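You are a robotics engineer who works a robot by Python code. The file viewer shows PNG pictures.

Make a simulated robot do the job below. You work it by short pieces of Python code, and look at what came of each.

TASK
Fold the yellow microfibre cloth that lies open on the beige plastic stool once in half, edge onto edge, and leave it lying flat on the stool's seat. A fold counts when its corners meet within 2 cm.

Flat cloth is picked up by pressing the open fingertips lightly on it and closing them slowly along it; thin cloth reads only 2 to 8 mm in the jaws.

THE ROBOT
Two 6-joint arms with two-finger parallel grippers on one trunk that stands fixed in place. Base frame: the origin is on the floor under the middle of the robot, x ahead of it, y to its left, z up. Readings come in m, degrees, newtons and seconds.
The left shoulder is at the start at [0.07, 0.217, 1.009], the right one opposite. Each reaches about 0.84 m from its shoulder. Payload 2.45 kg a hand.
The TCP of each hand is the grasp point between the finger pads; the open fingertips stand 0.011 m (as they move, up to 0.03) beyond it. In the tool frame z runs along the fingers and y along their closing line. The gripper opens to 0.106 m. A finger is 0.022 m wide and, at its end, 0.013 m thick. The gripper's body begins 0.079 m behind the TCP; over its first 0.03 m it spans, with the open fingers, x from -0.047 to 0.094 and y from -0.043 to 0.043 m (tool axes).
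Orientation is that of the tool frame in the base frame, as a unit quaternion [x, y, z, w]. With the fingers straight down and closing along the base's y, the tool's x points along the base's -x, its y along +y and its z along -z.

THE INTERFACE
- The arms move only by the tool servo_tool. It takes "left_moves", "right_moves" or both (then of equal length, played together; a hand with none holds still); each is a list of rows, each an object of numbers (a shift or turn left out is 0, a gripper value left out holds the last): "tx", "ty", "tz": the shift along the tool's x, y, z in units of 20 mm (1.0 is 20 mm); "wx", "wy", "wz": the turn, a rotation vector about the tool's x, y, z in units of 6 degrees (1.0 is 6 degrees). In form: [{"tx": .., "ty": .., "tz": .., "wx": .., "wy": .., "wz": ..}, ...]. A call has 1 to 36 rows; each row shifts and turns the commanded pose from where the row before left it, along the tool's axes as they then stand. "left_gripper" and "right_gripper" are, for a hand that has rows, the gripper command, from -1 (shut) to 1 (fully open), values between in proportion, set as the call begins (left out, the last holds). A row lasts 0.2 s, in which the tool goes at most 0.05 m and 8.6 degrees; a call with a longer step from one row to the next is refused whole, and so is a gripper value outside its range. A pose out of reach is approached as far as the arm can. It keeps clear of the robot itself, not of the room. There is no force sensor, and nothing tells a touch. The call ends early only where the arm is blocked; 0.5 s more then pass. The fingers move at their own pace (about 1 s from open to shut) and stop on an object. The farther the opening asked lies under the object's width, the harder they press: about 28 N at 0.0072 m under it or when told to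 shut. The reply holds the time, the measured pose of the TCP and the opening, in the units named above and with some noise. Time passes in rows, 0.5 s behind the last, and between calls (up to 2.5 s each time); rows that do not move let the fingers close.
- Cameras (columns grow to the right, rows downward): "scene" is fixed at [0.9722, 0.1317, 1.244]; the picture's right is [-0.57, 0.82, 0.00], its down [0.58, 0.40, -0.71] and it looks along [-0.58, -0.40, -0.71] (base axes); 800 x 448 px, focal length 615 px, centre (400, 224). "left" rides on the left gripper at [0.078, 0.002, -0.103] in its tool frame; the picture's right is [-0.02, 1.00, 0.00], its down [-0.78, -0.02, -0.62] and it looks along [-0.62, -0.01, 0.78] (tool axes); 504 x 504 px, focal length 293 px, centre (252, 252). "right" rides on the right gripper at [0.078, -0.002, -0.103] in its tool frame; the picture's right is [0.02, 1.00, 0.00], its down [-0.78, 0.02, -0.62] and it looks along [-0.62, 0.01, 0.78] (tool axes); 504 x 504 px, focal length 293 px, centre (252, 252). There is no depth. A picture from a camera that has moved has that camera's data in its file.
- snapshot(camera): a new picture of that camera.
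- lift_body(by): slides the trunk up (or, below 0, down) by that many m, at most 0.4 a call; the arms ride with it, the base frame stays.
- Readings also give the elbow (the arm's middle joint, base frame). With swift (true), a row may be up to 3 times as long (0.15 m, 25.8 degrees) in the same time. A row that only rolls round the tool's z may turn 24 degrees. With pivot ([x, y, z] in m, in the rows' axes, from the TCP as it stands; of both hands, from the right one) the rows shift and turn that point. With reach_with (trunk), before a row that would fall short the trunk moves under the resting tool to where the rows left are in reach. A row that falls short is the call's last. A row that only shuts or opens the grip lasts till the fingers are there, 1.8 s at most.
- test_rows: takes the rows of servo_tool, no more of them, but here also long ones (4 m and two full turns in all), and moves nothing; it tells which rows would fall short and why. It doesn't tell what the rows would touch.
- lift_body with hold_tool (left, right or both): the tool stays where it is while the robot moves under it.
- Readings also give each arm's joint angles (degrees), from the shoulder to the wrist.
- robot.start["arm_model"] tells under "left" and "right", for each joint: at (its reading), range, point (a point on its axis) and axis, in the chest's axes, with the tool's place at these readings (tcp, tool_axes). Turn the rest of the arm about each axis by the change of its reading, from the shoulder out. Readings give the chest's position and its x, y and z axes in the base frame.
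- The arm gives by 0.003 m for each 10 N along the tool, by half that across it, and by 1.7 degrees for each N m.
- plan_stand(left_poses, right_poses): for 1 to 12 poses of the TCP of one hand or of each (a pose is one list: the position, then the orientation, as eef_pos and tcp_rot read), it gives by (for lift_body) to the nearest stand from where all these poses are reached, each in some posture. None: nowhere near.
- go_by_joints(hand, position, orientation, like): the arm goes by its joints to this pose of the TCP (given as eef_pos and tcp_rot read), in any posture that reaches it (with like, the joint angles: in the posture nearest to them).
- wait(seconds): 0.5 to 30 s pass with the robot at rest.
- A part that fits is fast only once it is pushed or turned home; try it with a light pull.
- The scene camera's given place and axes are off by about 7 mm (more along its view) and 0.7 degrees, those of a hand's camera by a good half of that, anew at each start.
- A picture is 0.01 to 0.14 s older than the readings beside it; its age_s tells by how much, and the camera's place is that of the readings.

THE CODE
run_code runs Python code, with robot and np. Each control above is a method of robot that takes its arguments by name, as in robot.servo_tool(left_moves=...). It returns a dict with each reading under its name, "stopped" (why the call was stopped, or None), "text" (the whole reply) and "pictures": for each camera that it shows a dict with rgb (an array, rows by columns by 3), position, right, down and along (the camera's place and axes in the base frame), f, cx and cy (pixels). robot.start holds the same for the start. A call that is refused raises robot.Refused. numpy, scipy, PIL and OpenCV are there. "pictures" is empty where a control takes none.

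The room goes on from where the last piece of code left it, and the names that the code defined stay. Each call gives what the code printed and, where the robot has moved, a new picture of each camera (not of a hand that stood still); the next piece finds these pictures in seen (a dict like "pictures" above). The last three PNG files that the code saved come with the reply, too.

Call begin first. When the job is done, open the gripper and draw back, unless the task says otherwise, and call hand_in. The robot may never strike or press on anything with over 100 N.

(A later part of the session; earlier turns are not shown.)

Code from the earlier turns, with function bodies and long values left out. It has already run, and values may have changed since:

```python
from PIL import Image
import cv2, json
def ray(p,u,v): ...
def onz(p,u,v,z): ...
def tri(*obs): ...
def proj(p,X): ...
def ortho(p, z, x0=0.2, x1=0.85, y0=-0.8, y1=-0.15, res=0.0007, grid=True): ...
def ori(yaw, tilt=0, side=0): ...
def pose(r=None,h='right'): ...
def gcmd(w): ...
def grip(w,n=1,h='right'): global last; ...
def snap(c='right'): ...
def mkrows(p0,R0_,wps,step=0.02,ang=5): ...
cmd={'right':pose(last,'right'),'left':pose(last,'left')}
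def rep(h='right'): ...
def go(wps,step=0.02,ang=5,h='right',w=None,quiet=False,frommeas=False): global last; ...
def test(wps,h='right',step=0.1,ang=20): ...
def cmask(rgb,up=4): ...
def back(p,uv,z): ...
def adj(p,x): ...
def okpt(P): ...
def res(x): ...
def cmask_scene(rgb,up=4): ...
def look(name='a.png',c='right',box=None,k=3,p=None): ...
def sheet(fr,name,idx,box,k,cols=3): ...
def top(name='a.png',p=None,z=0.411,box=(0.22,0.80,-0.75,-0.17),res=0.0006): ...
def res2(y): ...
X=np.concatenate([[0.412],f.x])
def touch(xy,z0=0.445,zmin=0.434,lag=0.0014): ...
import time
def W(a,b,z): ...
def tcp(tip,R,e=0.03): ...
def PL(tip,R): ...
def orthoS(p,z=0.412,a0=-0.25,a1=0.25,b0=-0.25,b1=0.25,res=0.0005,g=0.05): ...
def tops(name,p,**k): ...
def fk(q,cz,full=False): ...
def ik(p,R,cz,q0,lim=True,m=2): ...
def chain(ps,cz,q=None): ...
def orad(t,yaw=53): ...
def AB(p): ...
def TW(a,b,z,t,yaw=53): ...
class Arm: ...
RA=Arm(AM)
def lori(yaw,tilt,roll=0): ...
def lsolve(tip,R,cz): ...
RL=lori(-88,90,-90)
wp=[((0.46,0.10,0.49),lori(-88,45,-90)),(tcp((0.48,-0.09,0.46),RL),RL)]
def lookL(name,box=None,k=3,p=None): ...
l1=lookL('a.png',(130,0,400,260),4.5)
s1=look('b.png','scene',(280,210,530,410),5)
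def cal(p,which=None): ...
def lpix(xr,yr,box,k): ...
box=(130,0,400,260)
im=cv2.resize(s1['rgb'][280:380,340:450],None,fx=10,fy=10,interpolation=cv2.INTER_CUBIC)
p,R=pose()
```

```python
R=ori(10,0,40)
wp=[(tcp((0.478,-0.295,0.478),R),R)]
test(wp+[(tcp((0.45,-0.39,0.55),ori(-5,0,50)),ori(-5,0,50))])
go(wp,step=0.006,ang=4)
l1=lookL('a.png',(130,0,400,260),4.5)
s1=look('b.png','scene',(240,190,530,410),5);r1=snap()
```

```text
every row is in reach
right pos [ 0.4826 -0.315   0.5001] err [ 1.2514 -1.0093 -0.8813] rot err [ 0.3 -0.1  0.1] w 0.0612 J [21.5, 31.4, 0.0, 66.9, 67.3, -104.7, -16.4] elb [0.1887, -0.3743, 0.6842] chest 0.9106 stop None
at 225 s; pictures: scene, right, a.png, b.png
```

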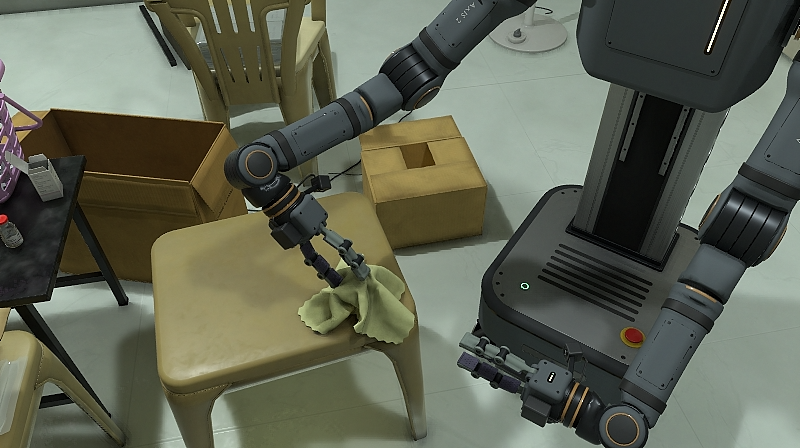

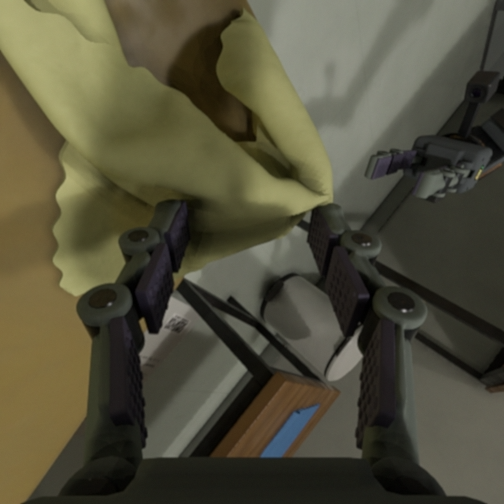

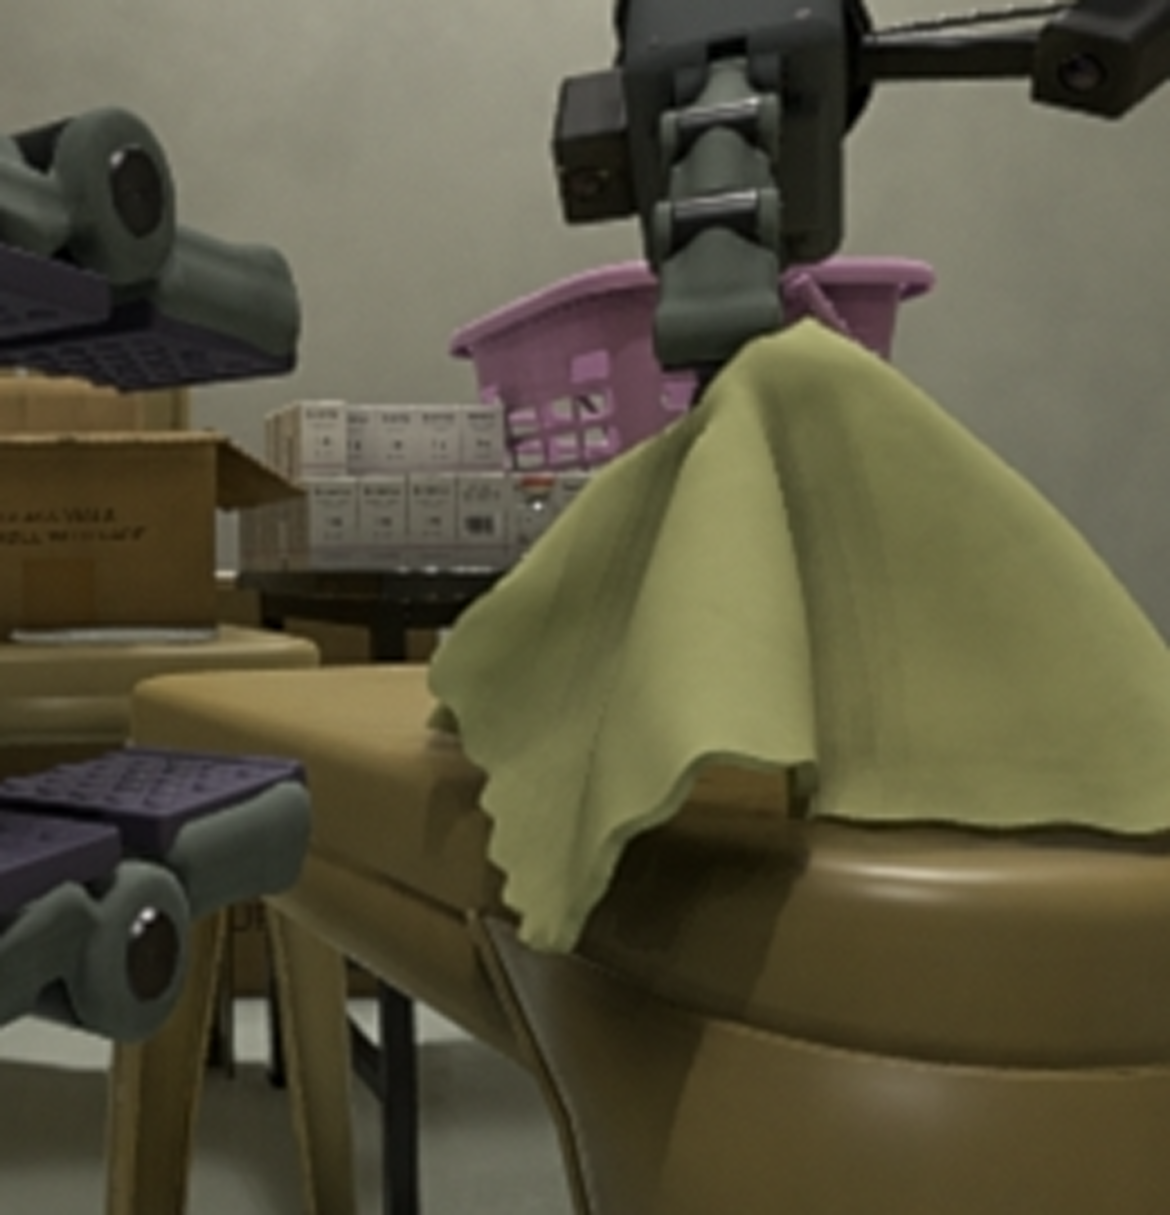

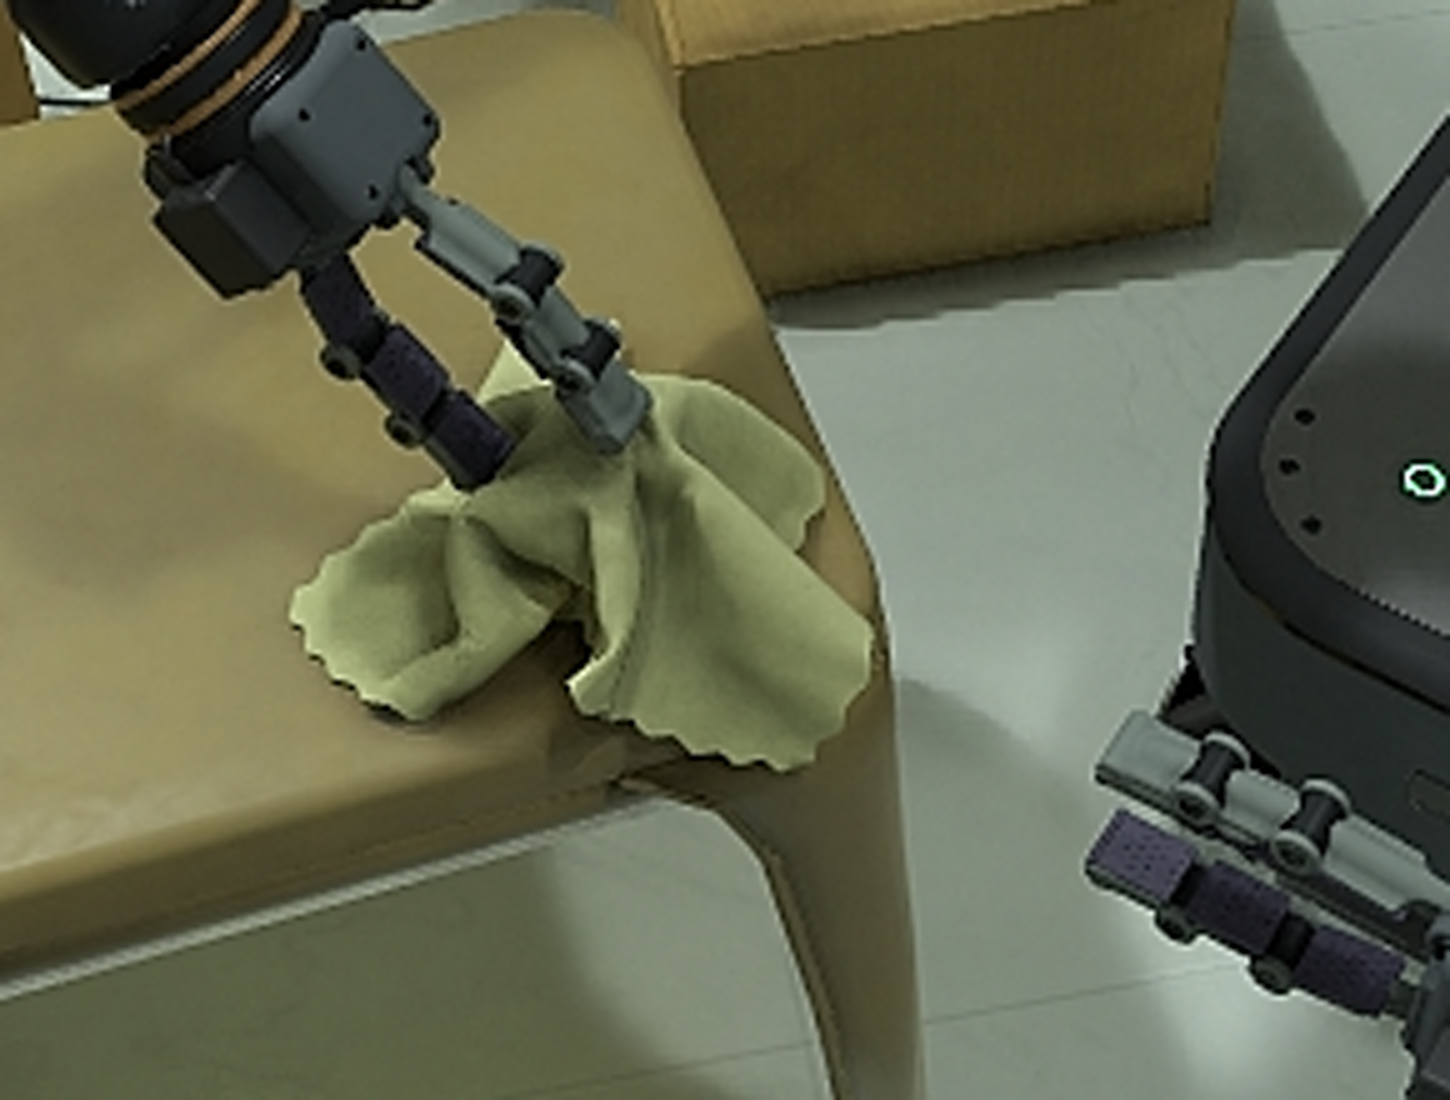

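```python
def spix(x,y,box,k): return (box[0]+x/k,box[1]+y/k)
sb=(240,190,530,410)
for n,lp,sp in (('arch R',(812,765),(868,630)),('arch L',(712,755),(868,685)),('mid',(625,830),(838,725)),('corner',(555,950),(790,770))):
    print(n,tri((l1,*lpix(*lp,box,4.5)),(cal(s1),*spix(*sp,sb,5))))
for tip in ((0.455,-0.21,0.425),(0.455,-0.225,0.43),(0.47,-0.21,0.42)):
  for yaw,tl in ((-88,90),(-88,100),(-80,100),(-88,110)):
    print(tip,yaw,tl,[(cz,lsolve(np.array(tip),lori(yaw,tl,-90),cz)) for cz in (0.83,0.87,0.91)])
```

```text
arch R (array([ 0.4454, -0.2026,  0.4215]), [np.float64(0.003995889577100268), np.float64(0.003995889577100204)])
arch L (array([ 0.4604, -0.1923,  0.4214]), [np.float64(0.007209540294646991), np.float64(0.007209540294646929)])
mid (array([ 0.4736, -0.1963,  0.4082]), [np.float64(0.005169185649387291), np.float64(0.005169185649387236)])
corner (array([ 0.4871, -0.2072,  0.3845]), [np.float64(0.002011892720718695), np.float64(0.0020118927207186292)])
(0.455, -0.21, 0.425) -88 90 [(0.83, [array([ 13., -21.,   0.,  54.,  74., -76., -21.])]), (0.87, [array([ 21., -18.,   0.,  35.,  80., -74., -32.])]), (0.91, [])]
(0.455, -0.21, 0.425) -88 100 [(0.83, [array([ 22., -18.,   0.,  32.,  90., -79., -36.])]), (0.87, []), (0.91, [])]
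(0.455, -0.21, 0.425) -80 100 [(0.83, [array([ 12., -20.,   0.,  47.,  89., -73., -34.])]), (0.87, [array([ 29., -18.,   0.,  11., 101., -74., -54.])]), (0.91, [])]
(0.455, -0.21, 0.425) -88 110 [(0.83, []), (0.87, []), (0.91, [])]
(0.455, -0.225, 0.43) -88 90 [(0.83, [array([ 14., -22.,   0.,  52.,  73., -75., -22.])]), (0.87, [array([ 22., -20.,   0.,  35.,  80., -72., -33.])]), (0.91, [])]
(0.455, -0.225, 0.43) -88 100 [(0.83, [array([ 23., -20.,   0.,  31.,  89., -77., -37.])]), (0.87, []), (0.91, [])]
(0.455, -0.225, 0.43) -80 100 [(0.83, [array([ 12., -22.,   0.,  46.,  88., -72., -35.])]), (0.87, [array([ 29., -19.,   0.,  11., 101., -73., -54.])]), (0.91, [])]
(0.455, -0.225, 0.43) -88 110 [(0.83, []), (0.87, []), (0.91, [])]
(0.47, -0.21, 0.42) -88 90 [(0.83, [array([ 18., -19.,   0.,  46.,  77., -75., -24.])]), (0.87, [array([ 31., -17.,   0.,  18.,  86., -72., -40.])]), (0.91, [])]
(0.47, -0.21, 0.42) -88 100 [(0.83, [array([ 35., -17.,   0.,  11.,  95., -78., -46.])]), (0.87, []), (0.91, [])]
(0.47, -0.21, 0.42) -80 100 [(0.83, [array([ 17., -19.,   0.,  38.,  92., -73., -38.])]), (0.87, []), (0.91, [])]
(0.47, -0.21, 0.42) -88 110 [(0.83, []), (0.87, []), (0.91, [])]
at 225 s; pictures: none, as the robot has not moved
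```

```python
last=robot.lift_body(by=-0.03,hold_tool='both');rep();rep('left')
R=ori(10,0,40)
go([(tcp((0.482,-0.28,0.508),R),R)],step=0.006)
go([(tcp((0.458,-0.16,0.455),RL),RL)],h='left',step=0.015,w=0.036)
l1=lookL('a.png',(130,40,400,300),4.5)
s1=look('b.png','scene',(240,190,530,410),5);r1=snap()
```

```text
right pos [ 0.4823 -0.3152  0.5004] err [ 0.9514 -1.2093 -0.5813] rot err [ 0.  -0.1  0.1] w 0.0612 J [21.2, 33.4, 0.0, 71.7, 70.3, -106.9, -12.2] elb [0.1862, -0.3808, 0.6631] chest 0.8815 stop None
left pos [ 0.4799 -0.0615  0.4588] err [ 0.947  -1.4817 -1.2   ] rot err [ 0.  -0.2  0.3] w 0.0399 J [16.8, -6.6, 0.0, 50.9, 85.9, -83.9, -22.5] elb [0.1816, 0.1808, 0.6094] chest 0.8815 stop None
right pos [ 0.4863 -0.3002  0.5304] err [ 0.9514 -1.2093 -0.5813] rot err [ 0.2 -0.2  0.2] w 0.0613 J [22.0, 33.3, 0.0, 76.7, 71.8, -109.1, -6.7] elb [0.191, -0.3815, 0.6636] chest 0.8815 stop None
left pos [ 0.4721 -0.0874  0.4577] err [15.147  42.6183  2.7   ] rot err [-0.2 -0.2  0.2] w 0.0359 J [15.6, -9.6, 0.0, 51.4, 83.5, -82.1, -22.9] elb [0.1756, 0.1645, 0.6078] chest 0.8815 stop None
at 230 s; pictures: scene, right, left, a.png, b.png
```

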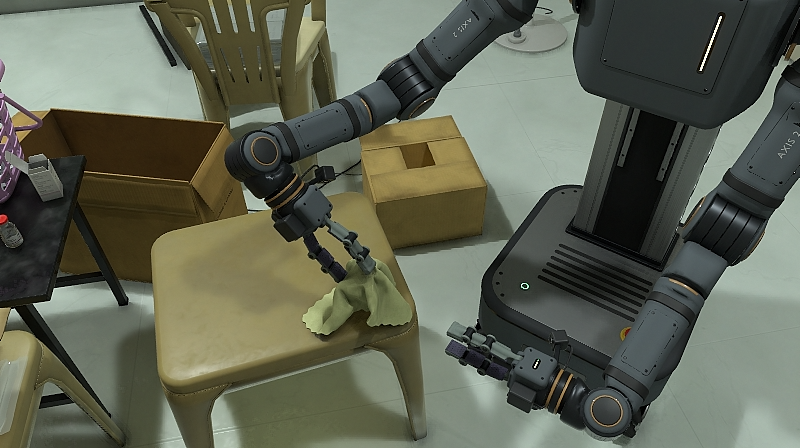

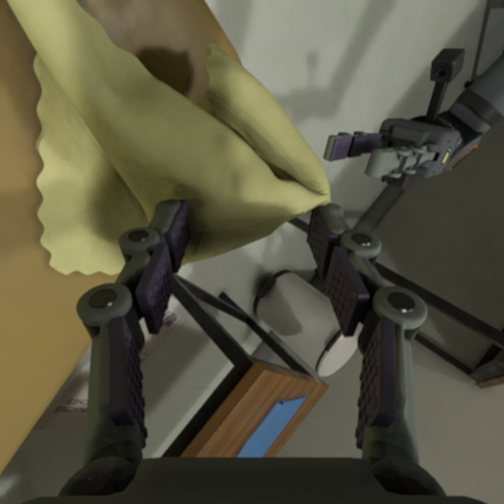

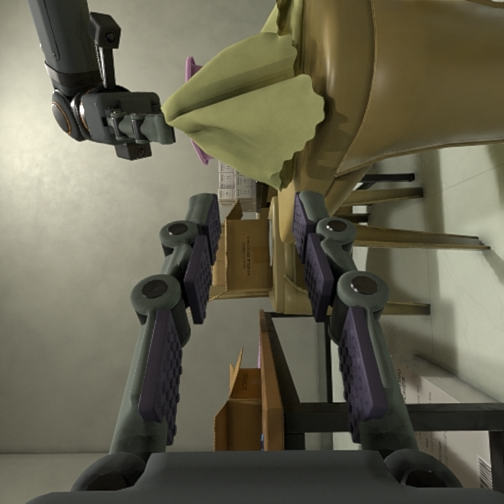

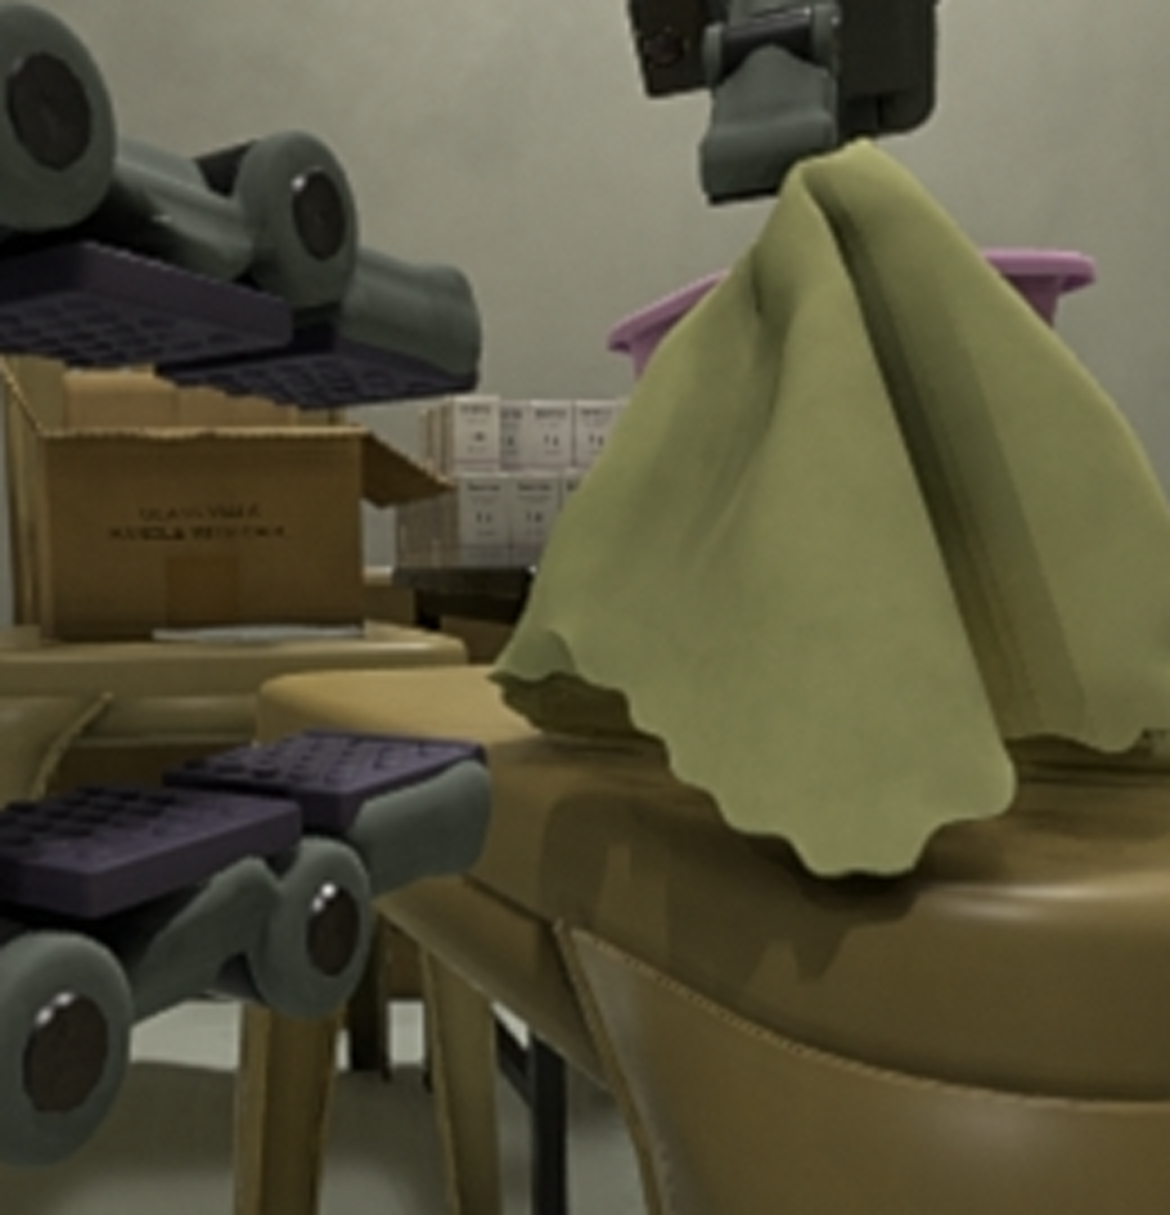

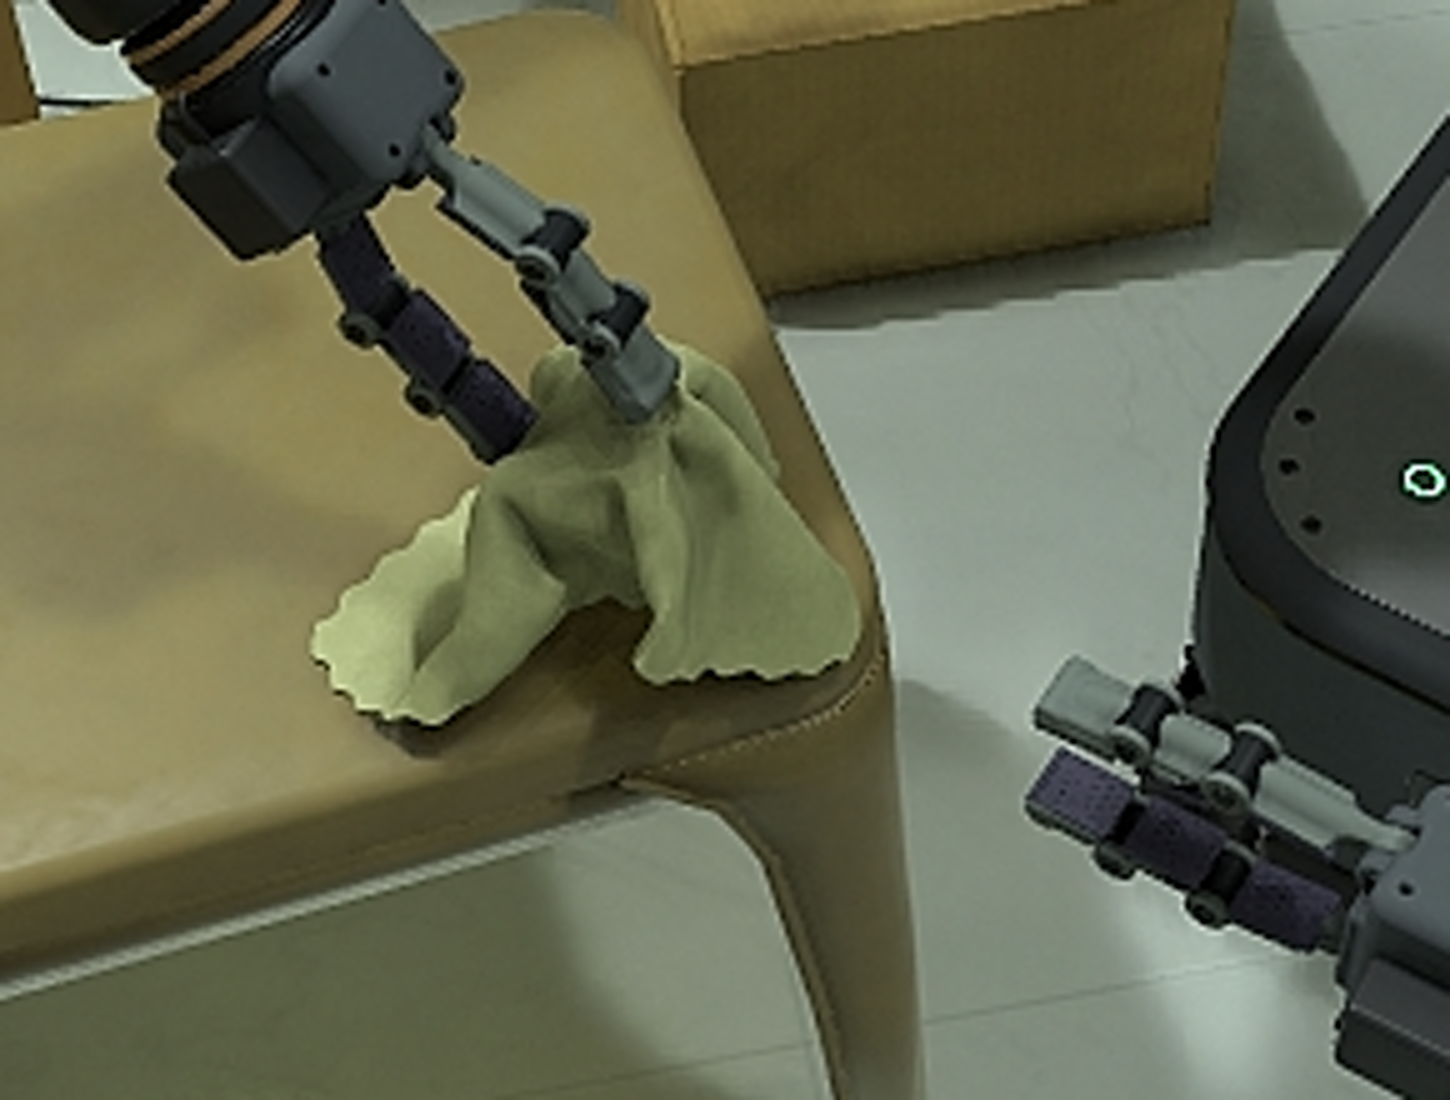

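```python
print(last['text'])
cmd['left']=(pose(last,'left')[0],RL)
test([(tcp((0.458,-0.16,0.455),RL),RL),(tcp((0.458,-0.215,0.44),RL),RL)],h='left',step=0.02)
box=(130,40,400,300)
print(tri((l1,*lpix(865,872,box,4.5)),(cal(s1),*spix(835,672,sb,5))))
```

```text
clock: 229.4
left_eef_pos: [0.4721, -0.0874, 0.4577]
left_tcp_rot: [0.012, -0.706, 0.708, -0.015]
left_gripper_width: 0.0359
left_joint angles: [15.6, -9.6, 0.0, 51.4, 83.5, -82.1, -22.9]
left_elbow: [0.1756, 0.1645, 0.6078]
left hand out of reach, approached as far as the arm can: row 3 (row 3: the arm would meet the robot's body; short by 0.014 m and 0.0 degrees)
right_eef_pos: [0.4864, -0.2999, 0.53]
right_tcp_rot: [-0.084, 0.935, 0.342, -0.029]
right_gripper_width: 0.0613
right_joint angles: [22.0, 33.2, 0.0, 76.6, 71.7, -109.1, -6.8]
right_elbow: [0.191, -0.3809, 0.663]
left joints allow a turn about the tool's z of: [150.0, -190.0]
trunk travel left (down, up): [-0.353, 0.587]
chest position: [0.0034, -0.0014, 0.8815]
chest axes: [[1.0, 0.0, -0.0028], [0.0, 1.0, 0.0012], [0.0028, -0.0012, 1.0]]
left hand would fall short: row 1, 2, 3, 4, 5, 6 (row 1: the arm would meet the robot's body; short by 0.015 m and 0.0 degrees; no clear posture reaches the last pose from here; with reach_with the robot looks for a place from which the rows are in reach)
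(array([ 0.4524, -0.2113,  0.402 ]), [np.float64(0.005411406772790236), np.float64(0.00541140677279025)])
at 230 s; pictures: scene
```

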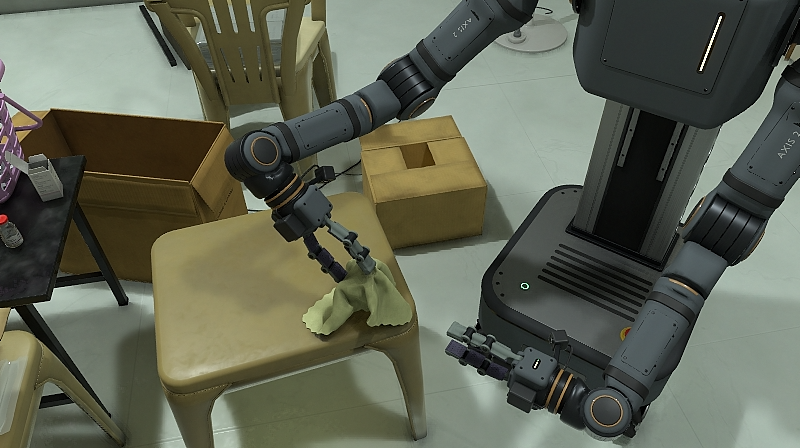

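```python
t0=time.time()
for tip in ((0.50,-0.24,0.46),(0.55,-0.24,0.46),(0.60,-0.24,0.46),(0.5,-0.2,0.46),(0.58,-0.2,0.46),(0.5,-0.16,0.46)):
    s_=''
    for yaw,tl in ((-95,90),(-80,90),(-65,90),(-80,70)):
        r=robot.plan_stand(left_poses=[PL(tip,lori(yaw,tl,-90))]);s_+=' (%d,%d):%s'%(yaw,tl,r['text'][4:])
    print(tip,s_)
print(time.time()-t0)
```

```text
(0.5, -0.24, 0.46)  (-95,90):None (-80,90):None (-65,90):None (-80,70):None
(0.55, -0.24, 0.46)  (-95,90):None (-80,90):None (-65,90):None (-80,70):None
(0.6, -0.24, 0.46)  (-95,90):None (-80,90):None (-65,90):None (-80,70):None
(0.5, -0.2, 0.46)  (-95,90):None (-80,90):None (-65,90):None (-80,70):None
(0.58, -0.2, 0.46)  (-95,90):None (-80,90):None (-65,90):None (-80,70):None
(0.5, -0.16, 0.46)  (-95,90):None (-80,90):None (-65,90):None (-80,70):None
4.626242637634277
at 230 s; pictures: scene
```

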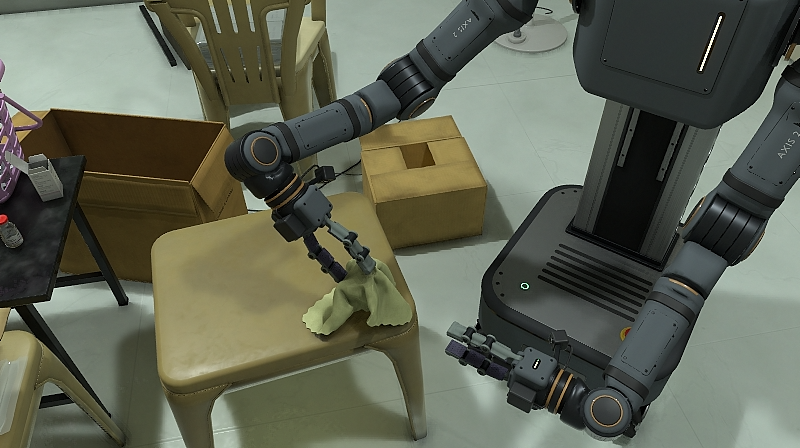

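```python
go([(tcp((0.475,-0.02,0.47),RL),RL)],h='left',step=0.02,frommeas=True)
last=robot.lift_body(by=0.08,hold_tool='right');rep();cmd['left']=(pose(last,'left')[0],RL);rep('left')
R=ori(0,0,40)
wp=[(tcp((0.48,-0.28,0.62),R),R),(tcp((0.48,-0.17,0.65),R),R)]
test(wp+[(tcp((0.48,-0.10,0.66),R),R)],step=0.03)
go(wp,step=0.01,ang=4,frommeas=True)
l1=lookL('a.png',None,2.3)
s1=look('b.png','scene',(280,150,560,420),4.5);r1=snap()
```

```text
left pos [0.4737 0.0106 0.4703] err [-0.253   0.6183  0.3   ] rot err [ 0.  -0.2 -0.2] w 0.0359 J [13.5, 1.2, 0.0, 58.3, 91.6, -89.0, -18.5] elb [0.1709, 0.2218, 0.5994] chest 0.8815 stop None
right pos [ 0.4853 -0.3003  0.5284] err [-0.0486 -1.3093 -2.5813] rot err [ 0.3 -0.1  0.1] w 0.0614 J [21.8, 28.4, 0.0, 64.6, 64.2, -103.0, -17.8] elb [0.1931, -0.3576, 0.7285] chest 0.9598 stop None
left pos [0.4726 0.0107 0.5494] err [0. 0. 0.] rot err [ 0.  -0.2 -0.2] w 0.0359 J [13.4, 1.3, 0.0, 58.8, 91.7, -89.1, -18.1] elb [0.1668, 0.2225, 0.6769] chest 0.9598 stop None
every row is in reach
right pos [ 0.4812 -0.1884  0.6739] err [1.2    0.8836 0.9187] rot err [-0.5  0.1 -0.2] w 0.0614 J [18.2, 24.5, 0.0, 101.4, 68.5, -108.3, 22.8] elb [0.1841, -0.3395, 0.711] chest 0.9599 stop None
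at 240 s; pictures: scene, right, left, a.png, b.png
```

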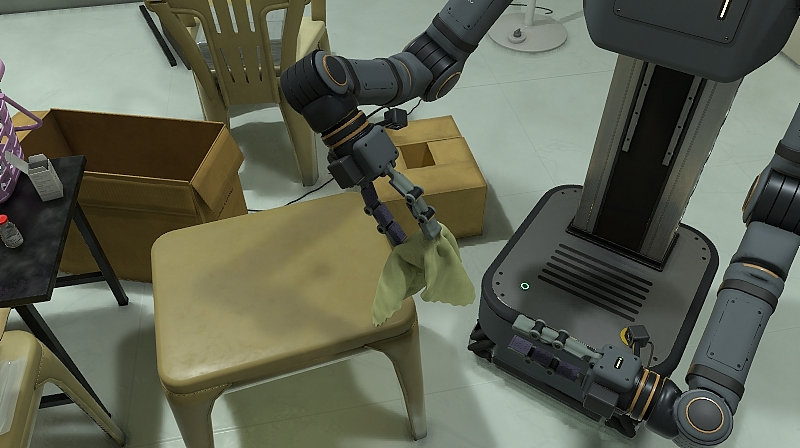

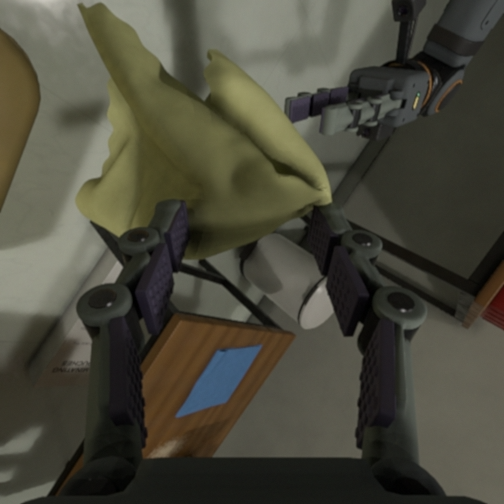

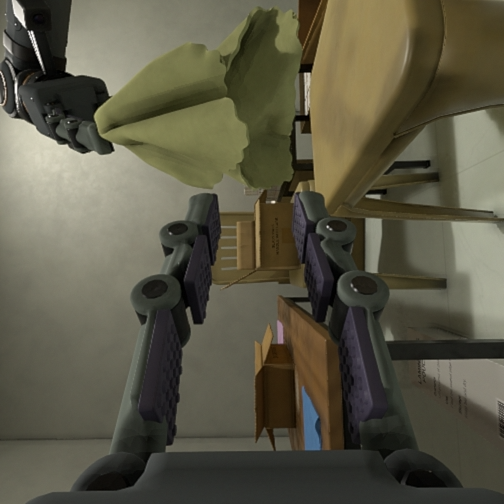

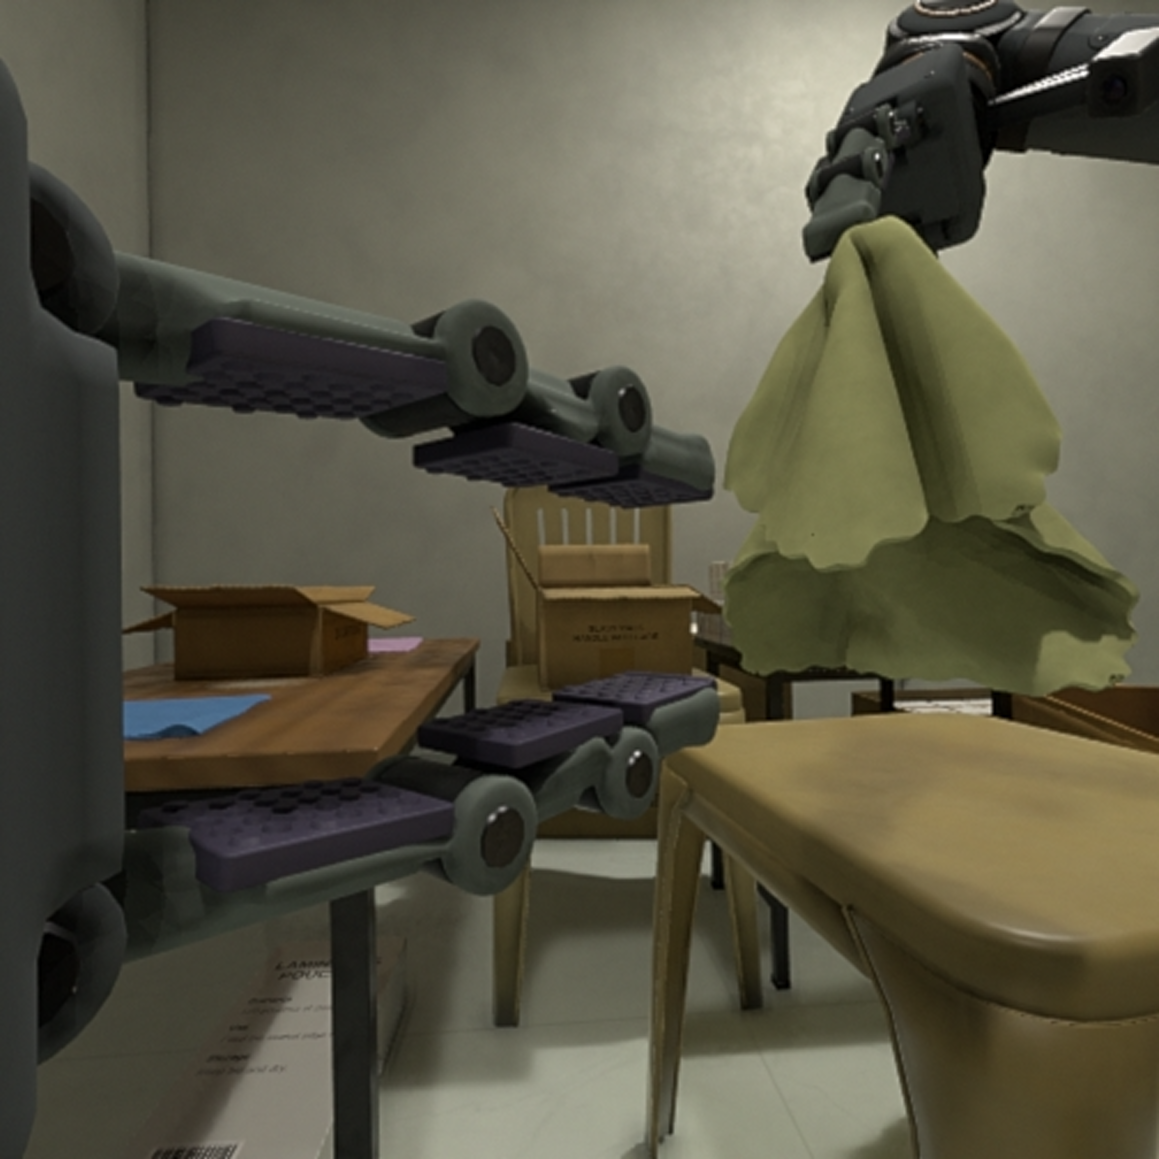

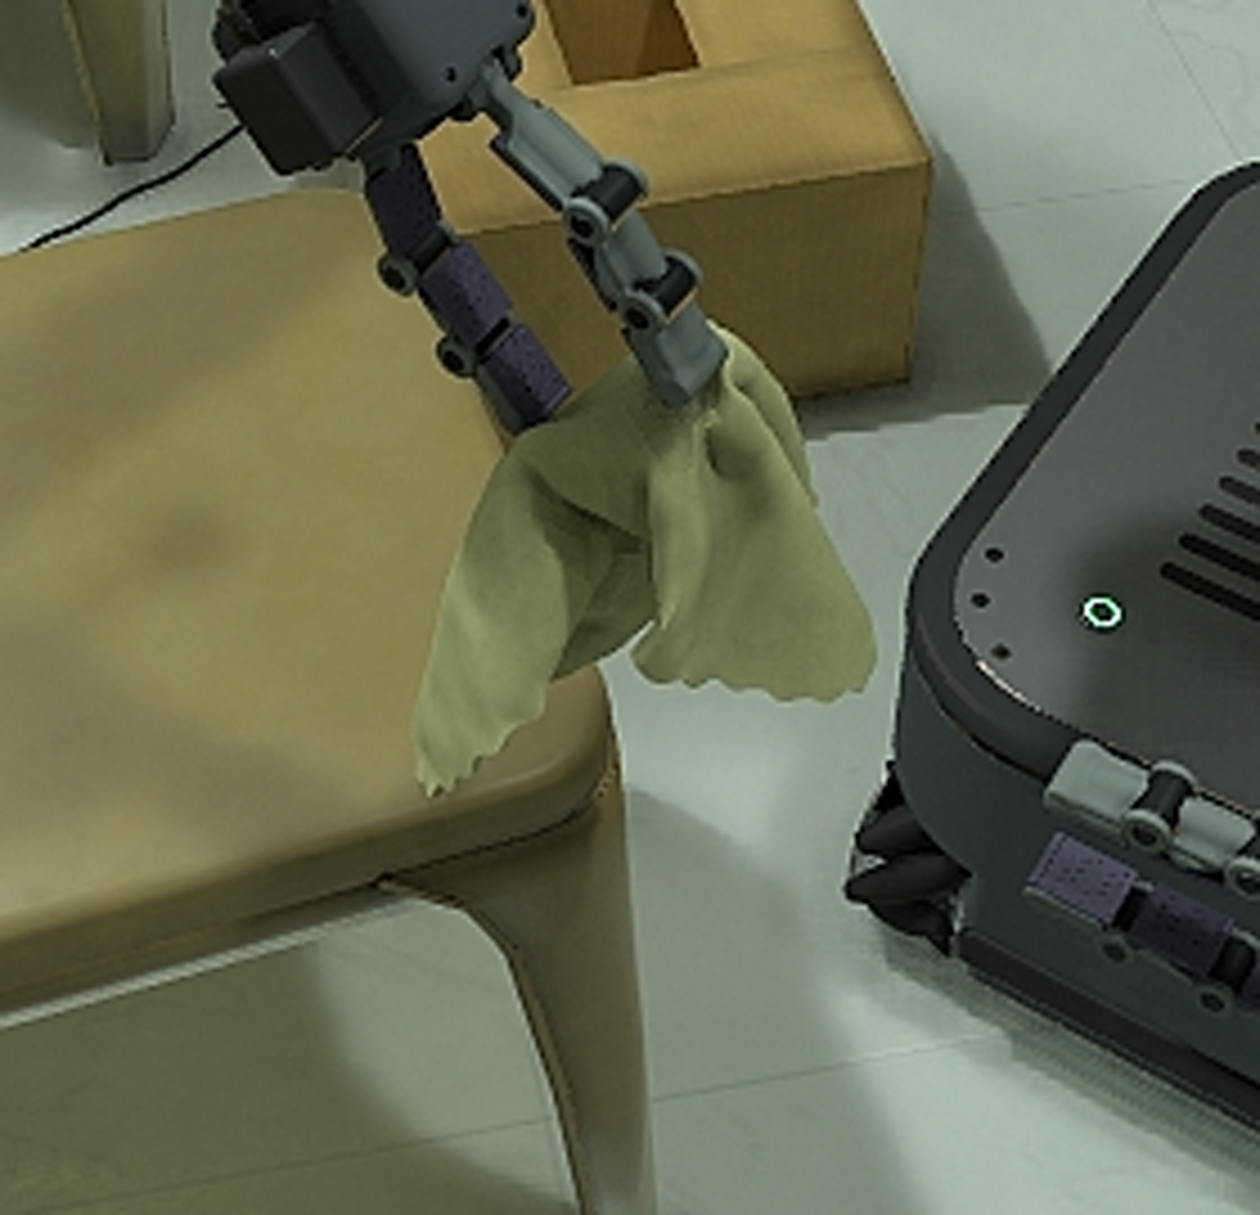

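```python
box=(0,0,504,504);sb=(280,150,560,420)
l1=lookL('a.png',(150,60,290,200),8,p=l1);b2=(150,60,290,200)
look('b.png','scene',(400,230,490,320),12,p=s1)
for n,lp,sp in (('crest end',(925,528),(876,655)),('corner R',(862,565),(862,692)),('corner L',(815,566),(825,700)),('edge',(775,547),(760,692)),('edge2',(757,515),(690,685))):
    print(n,tri((l1,*lpix(*lp,box,2.3)),(cal(s1),*spix(*sp,sb,4.5))))
```

```text
crest end (array([ 0.4479, -0.096 ,  0.5582]), [np.float64(0.008248736124002466), np.float64(0.008248736124002601)])
corner R (array([ 0.4621, -0.0943,  0.5504]), [np.float64(0.0047448096119524046), np.float64(0.0047448096119523855)])
corner L (array([ 0.4763, -0.1006,  0.5526]), [np.float64(0.0018693752954974904), np.float64(0.0018693752954976875)])
edge (array([ 0.4939, -0.1148,  0.5617]), [np.float64(0.0005018552717043082), np.float64(0.0005018552717043838)])
edge2 (array([ 0.5097, -0.1306,  0.5742]), [np.float64(0.0015321671590034032), np.float64(0.0015321671590033876)])
at 240 s; pictures: a.png, b.png
```

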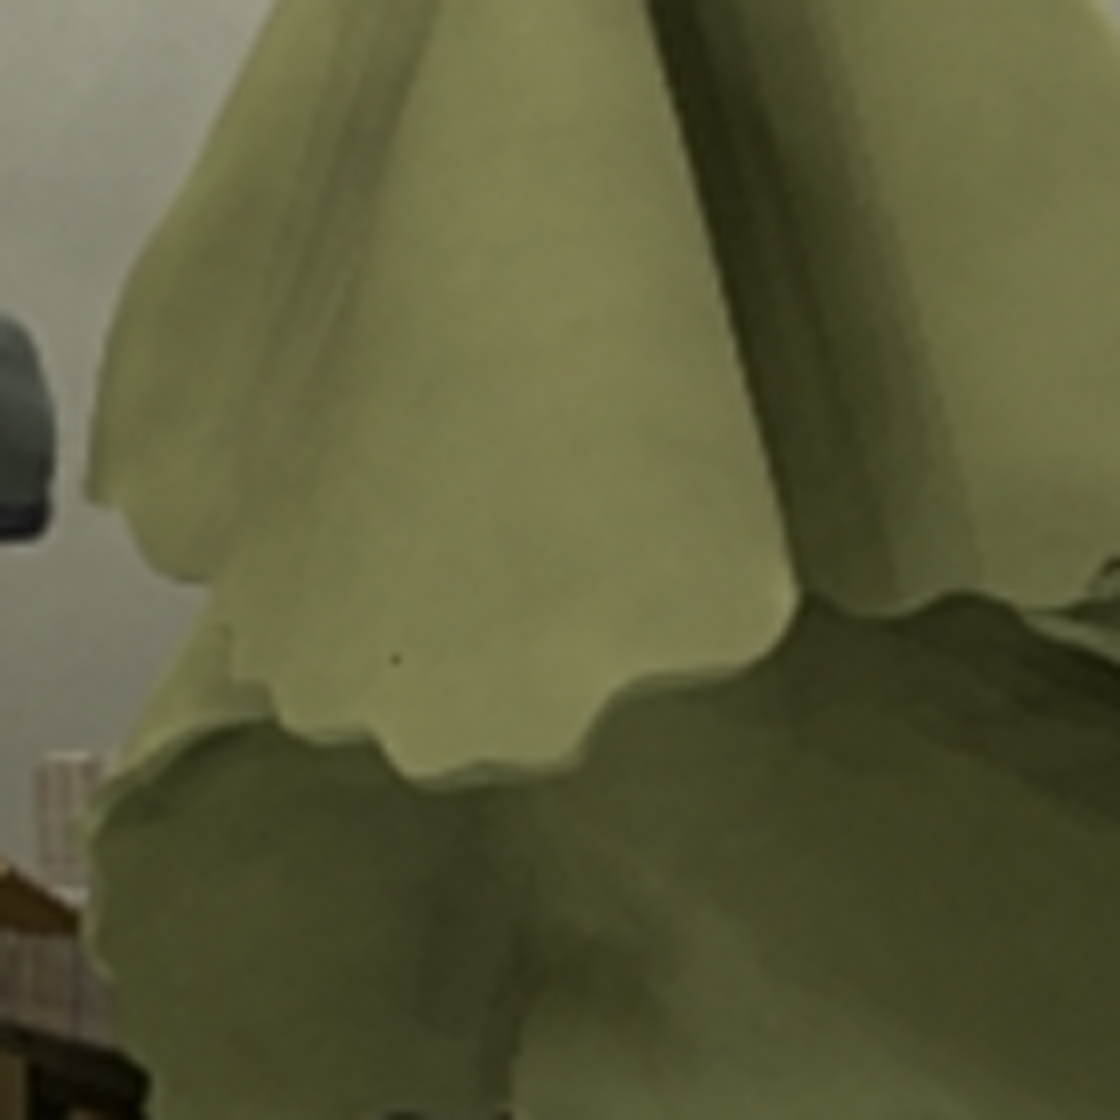

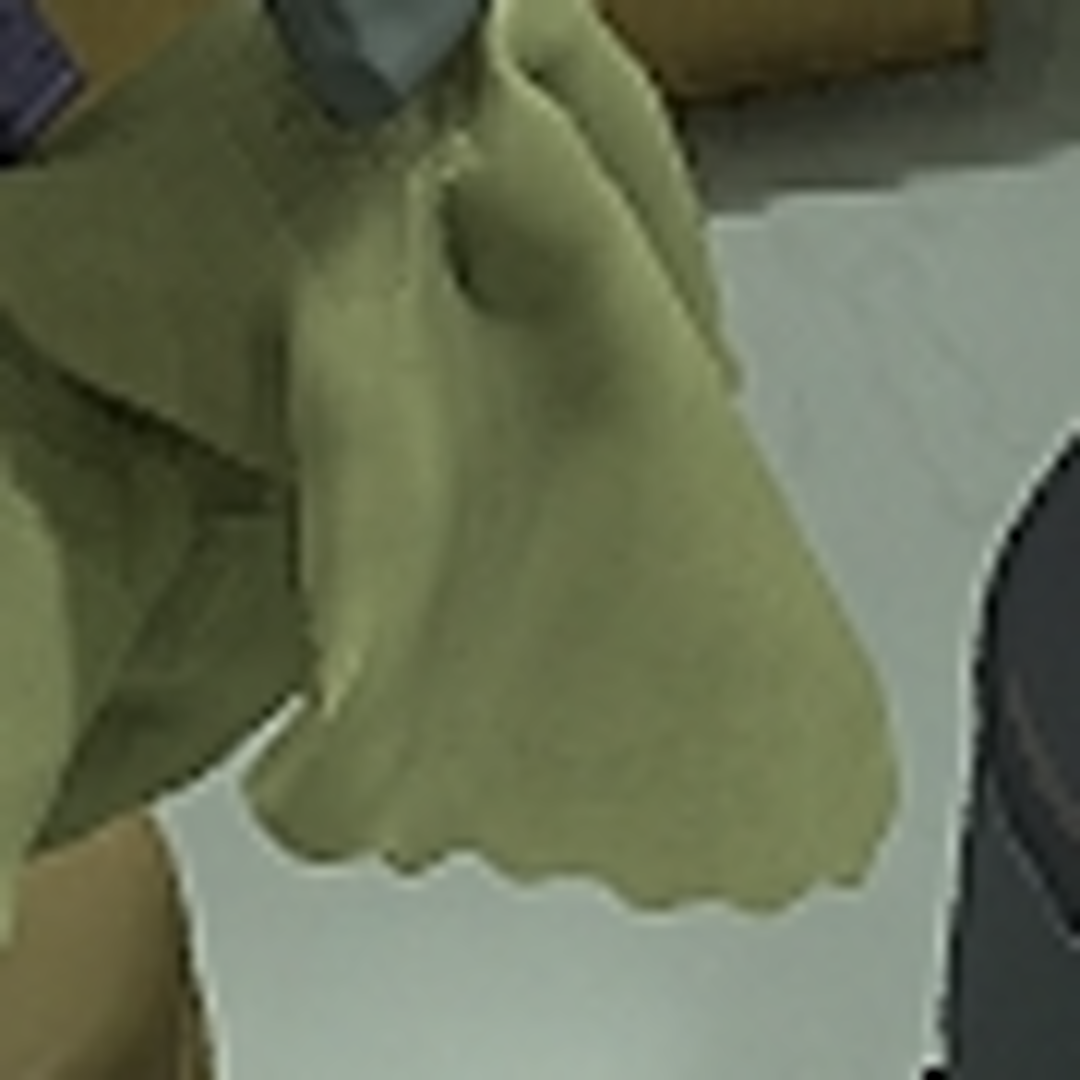

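```python
R=ori(0,0,42);RL2=lori(-92,122,-90)
print(RL2.as_matrix())
test([(tcp((0.425,-0.125,0.68),R),R)],step=0.03)
test([(tcp((0.42,0.0,0.55),RL2),RL2),(tcp((0.42,-0.05,0.565),RL2),RL2),(tcp((0.42,-0.066,0.602),RL2),RL2)],h='left',step=0.02,ang=8)
print(lsolve(np.array((0.42,-0.066,0.602)),RL2,0.96),lsolve(np.array((0.42,-0.05,0.565)),RL2,0.93))
for cz in (0.92,0.94,0.96): print(RA.ik(tcp((0.425,-0.125,0.68),R),R,cz,last['right_joint angles']))
```

```text
[[-0.9994 -0.0185 -0.0296]
 [ 0.0349 -0.5296 -0.8475]
 [-0.     -0.848   0.5299]]
every row is in reach
left hand would fall short: row 4, 5 (row 4: the arm is stretched; short by 0.005 m and 3.0 degrees; another posture of the arm reaches the last pose; with reach_with the robot looks for a place from which the rows are in reach)
[array([  17.,   -7.,    0.,   36.,  111., -104.,  -34.])] [array([  19.,   -6.,    0.,   32.,  111., -106.,  -36.])]
(array([  15.7881,   26.1327,    0.    ,  118.9718,   77.4126, -110.2162,
         39.6583]), np.float64(1.0927587834005752e-11))
(array([  13.2141,   25.4402,    0.    ,  118.163 ,   75.246 , -108.8434,
         36.5987]), np.float64(6.40574163671689e-14))
(array([  10.866 ,   24.5903,    0.    ,  117.1112,   73.0715, -107.5084,
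         33.5186]), np.float64(4.426938501981146e-15))
at 240 s; pictures: scene
```

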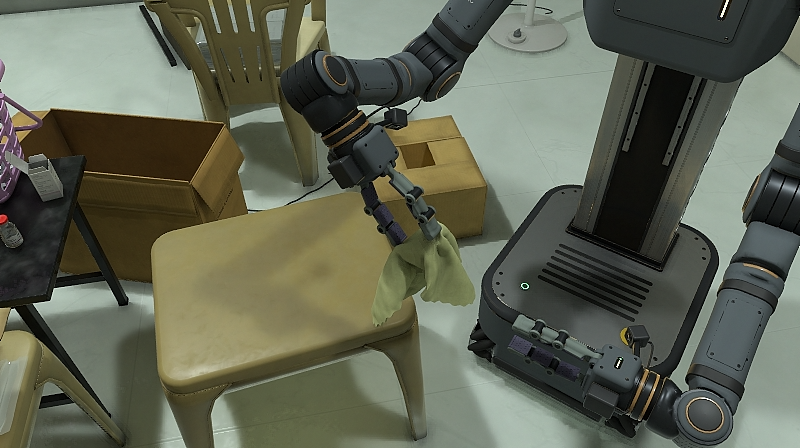

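```python
last=robot.lift_body(by=-0.055,hold_tool='right');rep();cmd['left']=(pose(last,'left')[0],RL);rep('left')
go([(tcp((0.425,-0.125,0.68),R),R)],step=0.008,ang=4,frommeas=True)
wp=[(tcp((0.42,-0.01,0.54),RL2),RL2),(tcp((0.42,-0.045,0.555),RL2),RL2)]
test(wp+[(tcp((0.42,-0.075,0.605),RL2),RL2)],h='left',step=0.02,ang=8)
go(wp,h='left',step=0.012,ang=6,w=0.044,frommeas=True)
l1=lookL('a.png',(100,60,380,330),4)
s1=look('b.png','scene',(370,150,600,400),4.5);r1=snap()
```

```text
right pos [ 0.4808 -0.1885  0.674 ] err [0.8    0.7836 1.0187] rot err [-0.5  0.1 -0.2] w 0.0614 J [23.5, 26.4, 0.0, 104.5, 73.4, -112.5, 30.1] elb [0.2036, -0.3496, 0.6727] chest 0.9055 stop None
left pos [0.4729 0.0098 0.4955] err [0. 0. 0.] rot err [ 0.  -0.2 -0.2] w 0.0359 J [13.3, 1.2, 0.0, 59.2, 91.7, -89.0, -17.8] elb [0.165, 0.224, 0.623] chest 0.9055 stop None
right pos [ 0.426  -0.1459  0.7017] err [ 1.     -0.8261 -0.5943] rot err [-0.1  0.3 -0. ] w 0.0616 J [17.9, 26.7, 0.0, 119.6, 79.2, -111.3, 42.1] elb [0.1804, -0.3509, 0.6624] chest 0.9054 stop None
every row is in reach
left pos [ 0.4202 -0.018   0.5401] err [-0.6879  1.5741  0.9976] rot err [ 0.2  0.5 -0.2] w 0.0438 J [14.2, -5.3, 0.0, 43.0, 112.6, -104.6, -29.3] elb [0.1717, 0.1901, 0.6236] chest 0.9054 stop None
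at 247 s; pictures: scene, right, left, a.png, b.png
```

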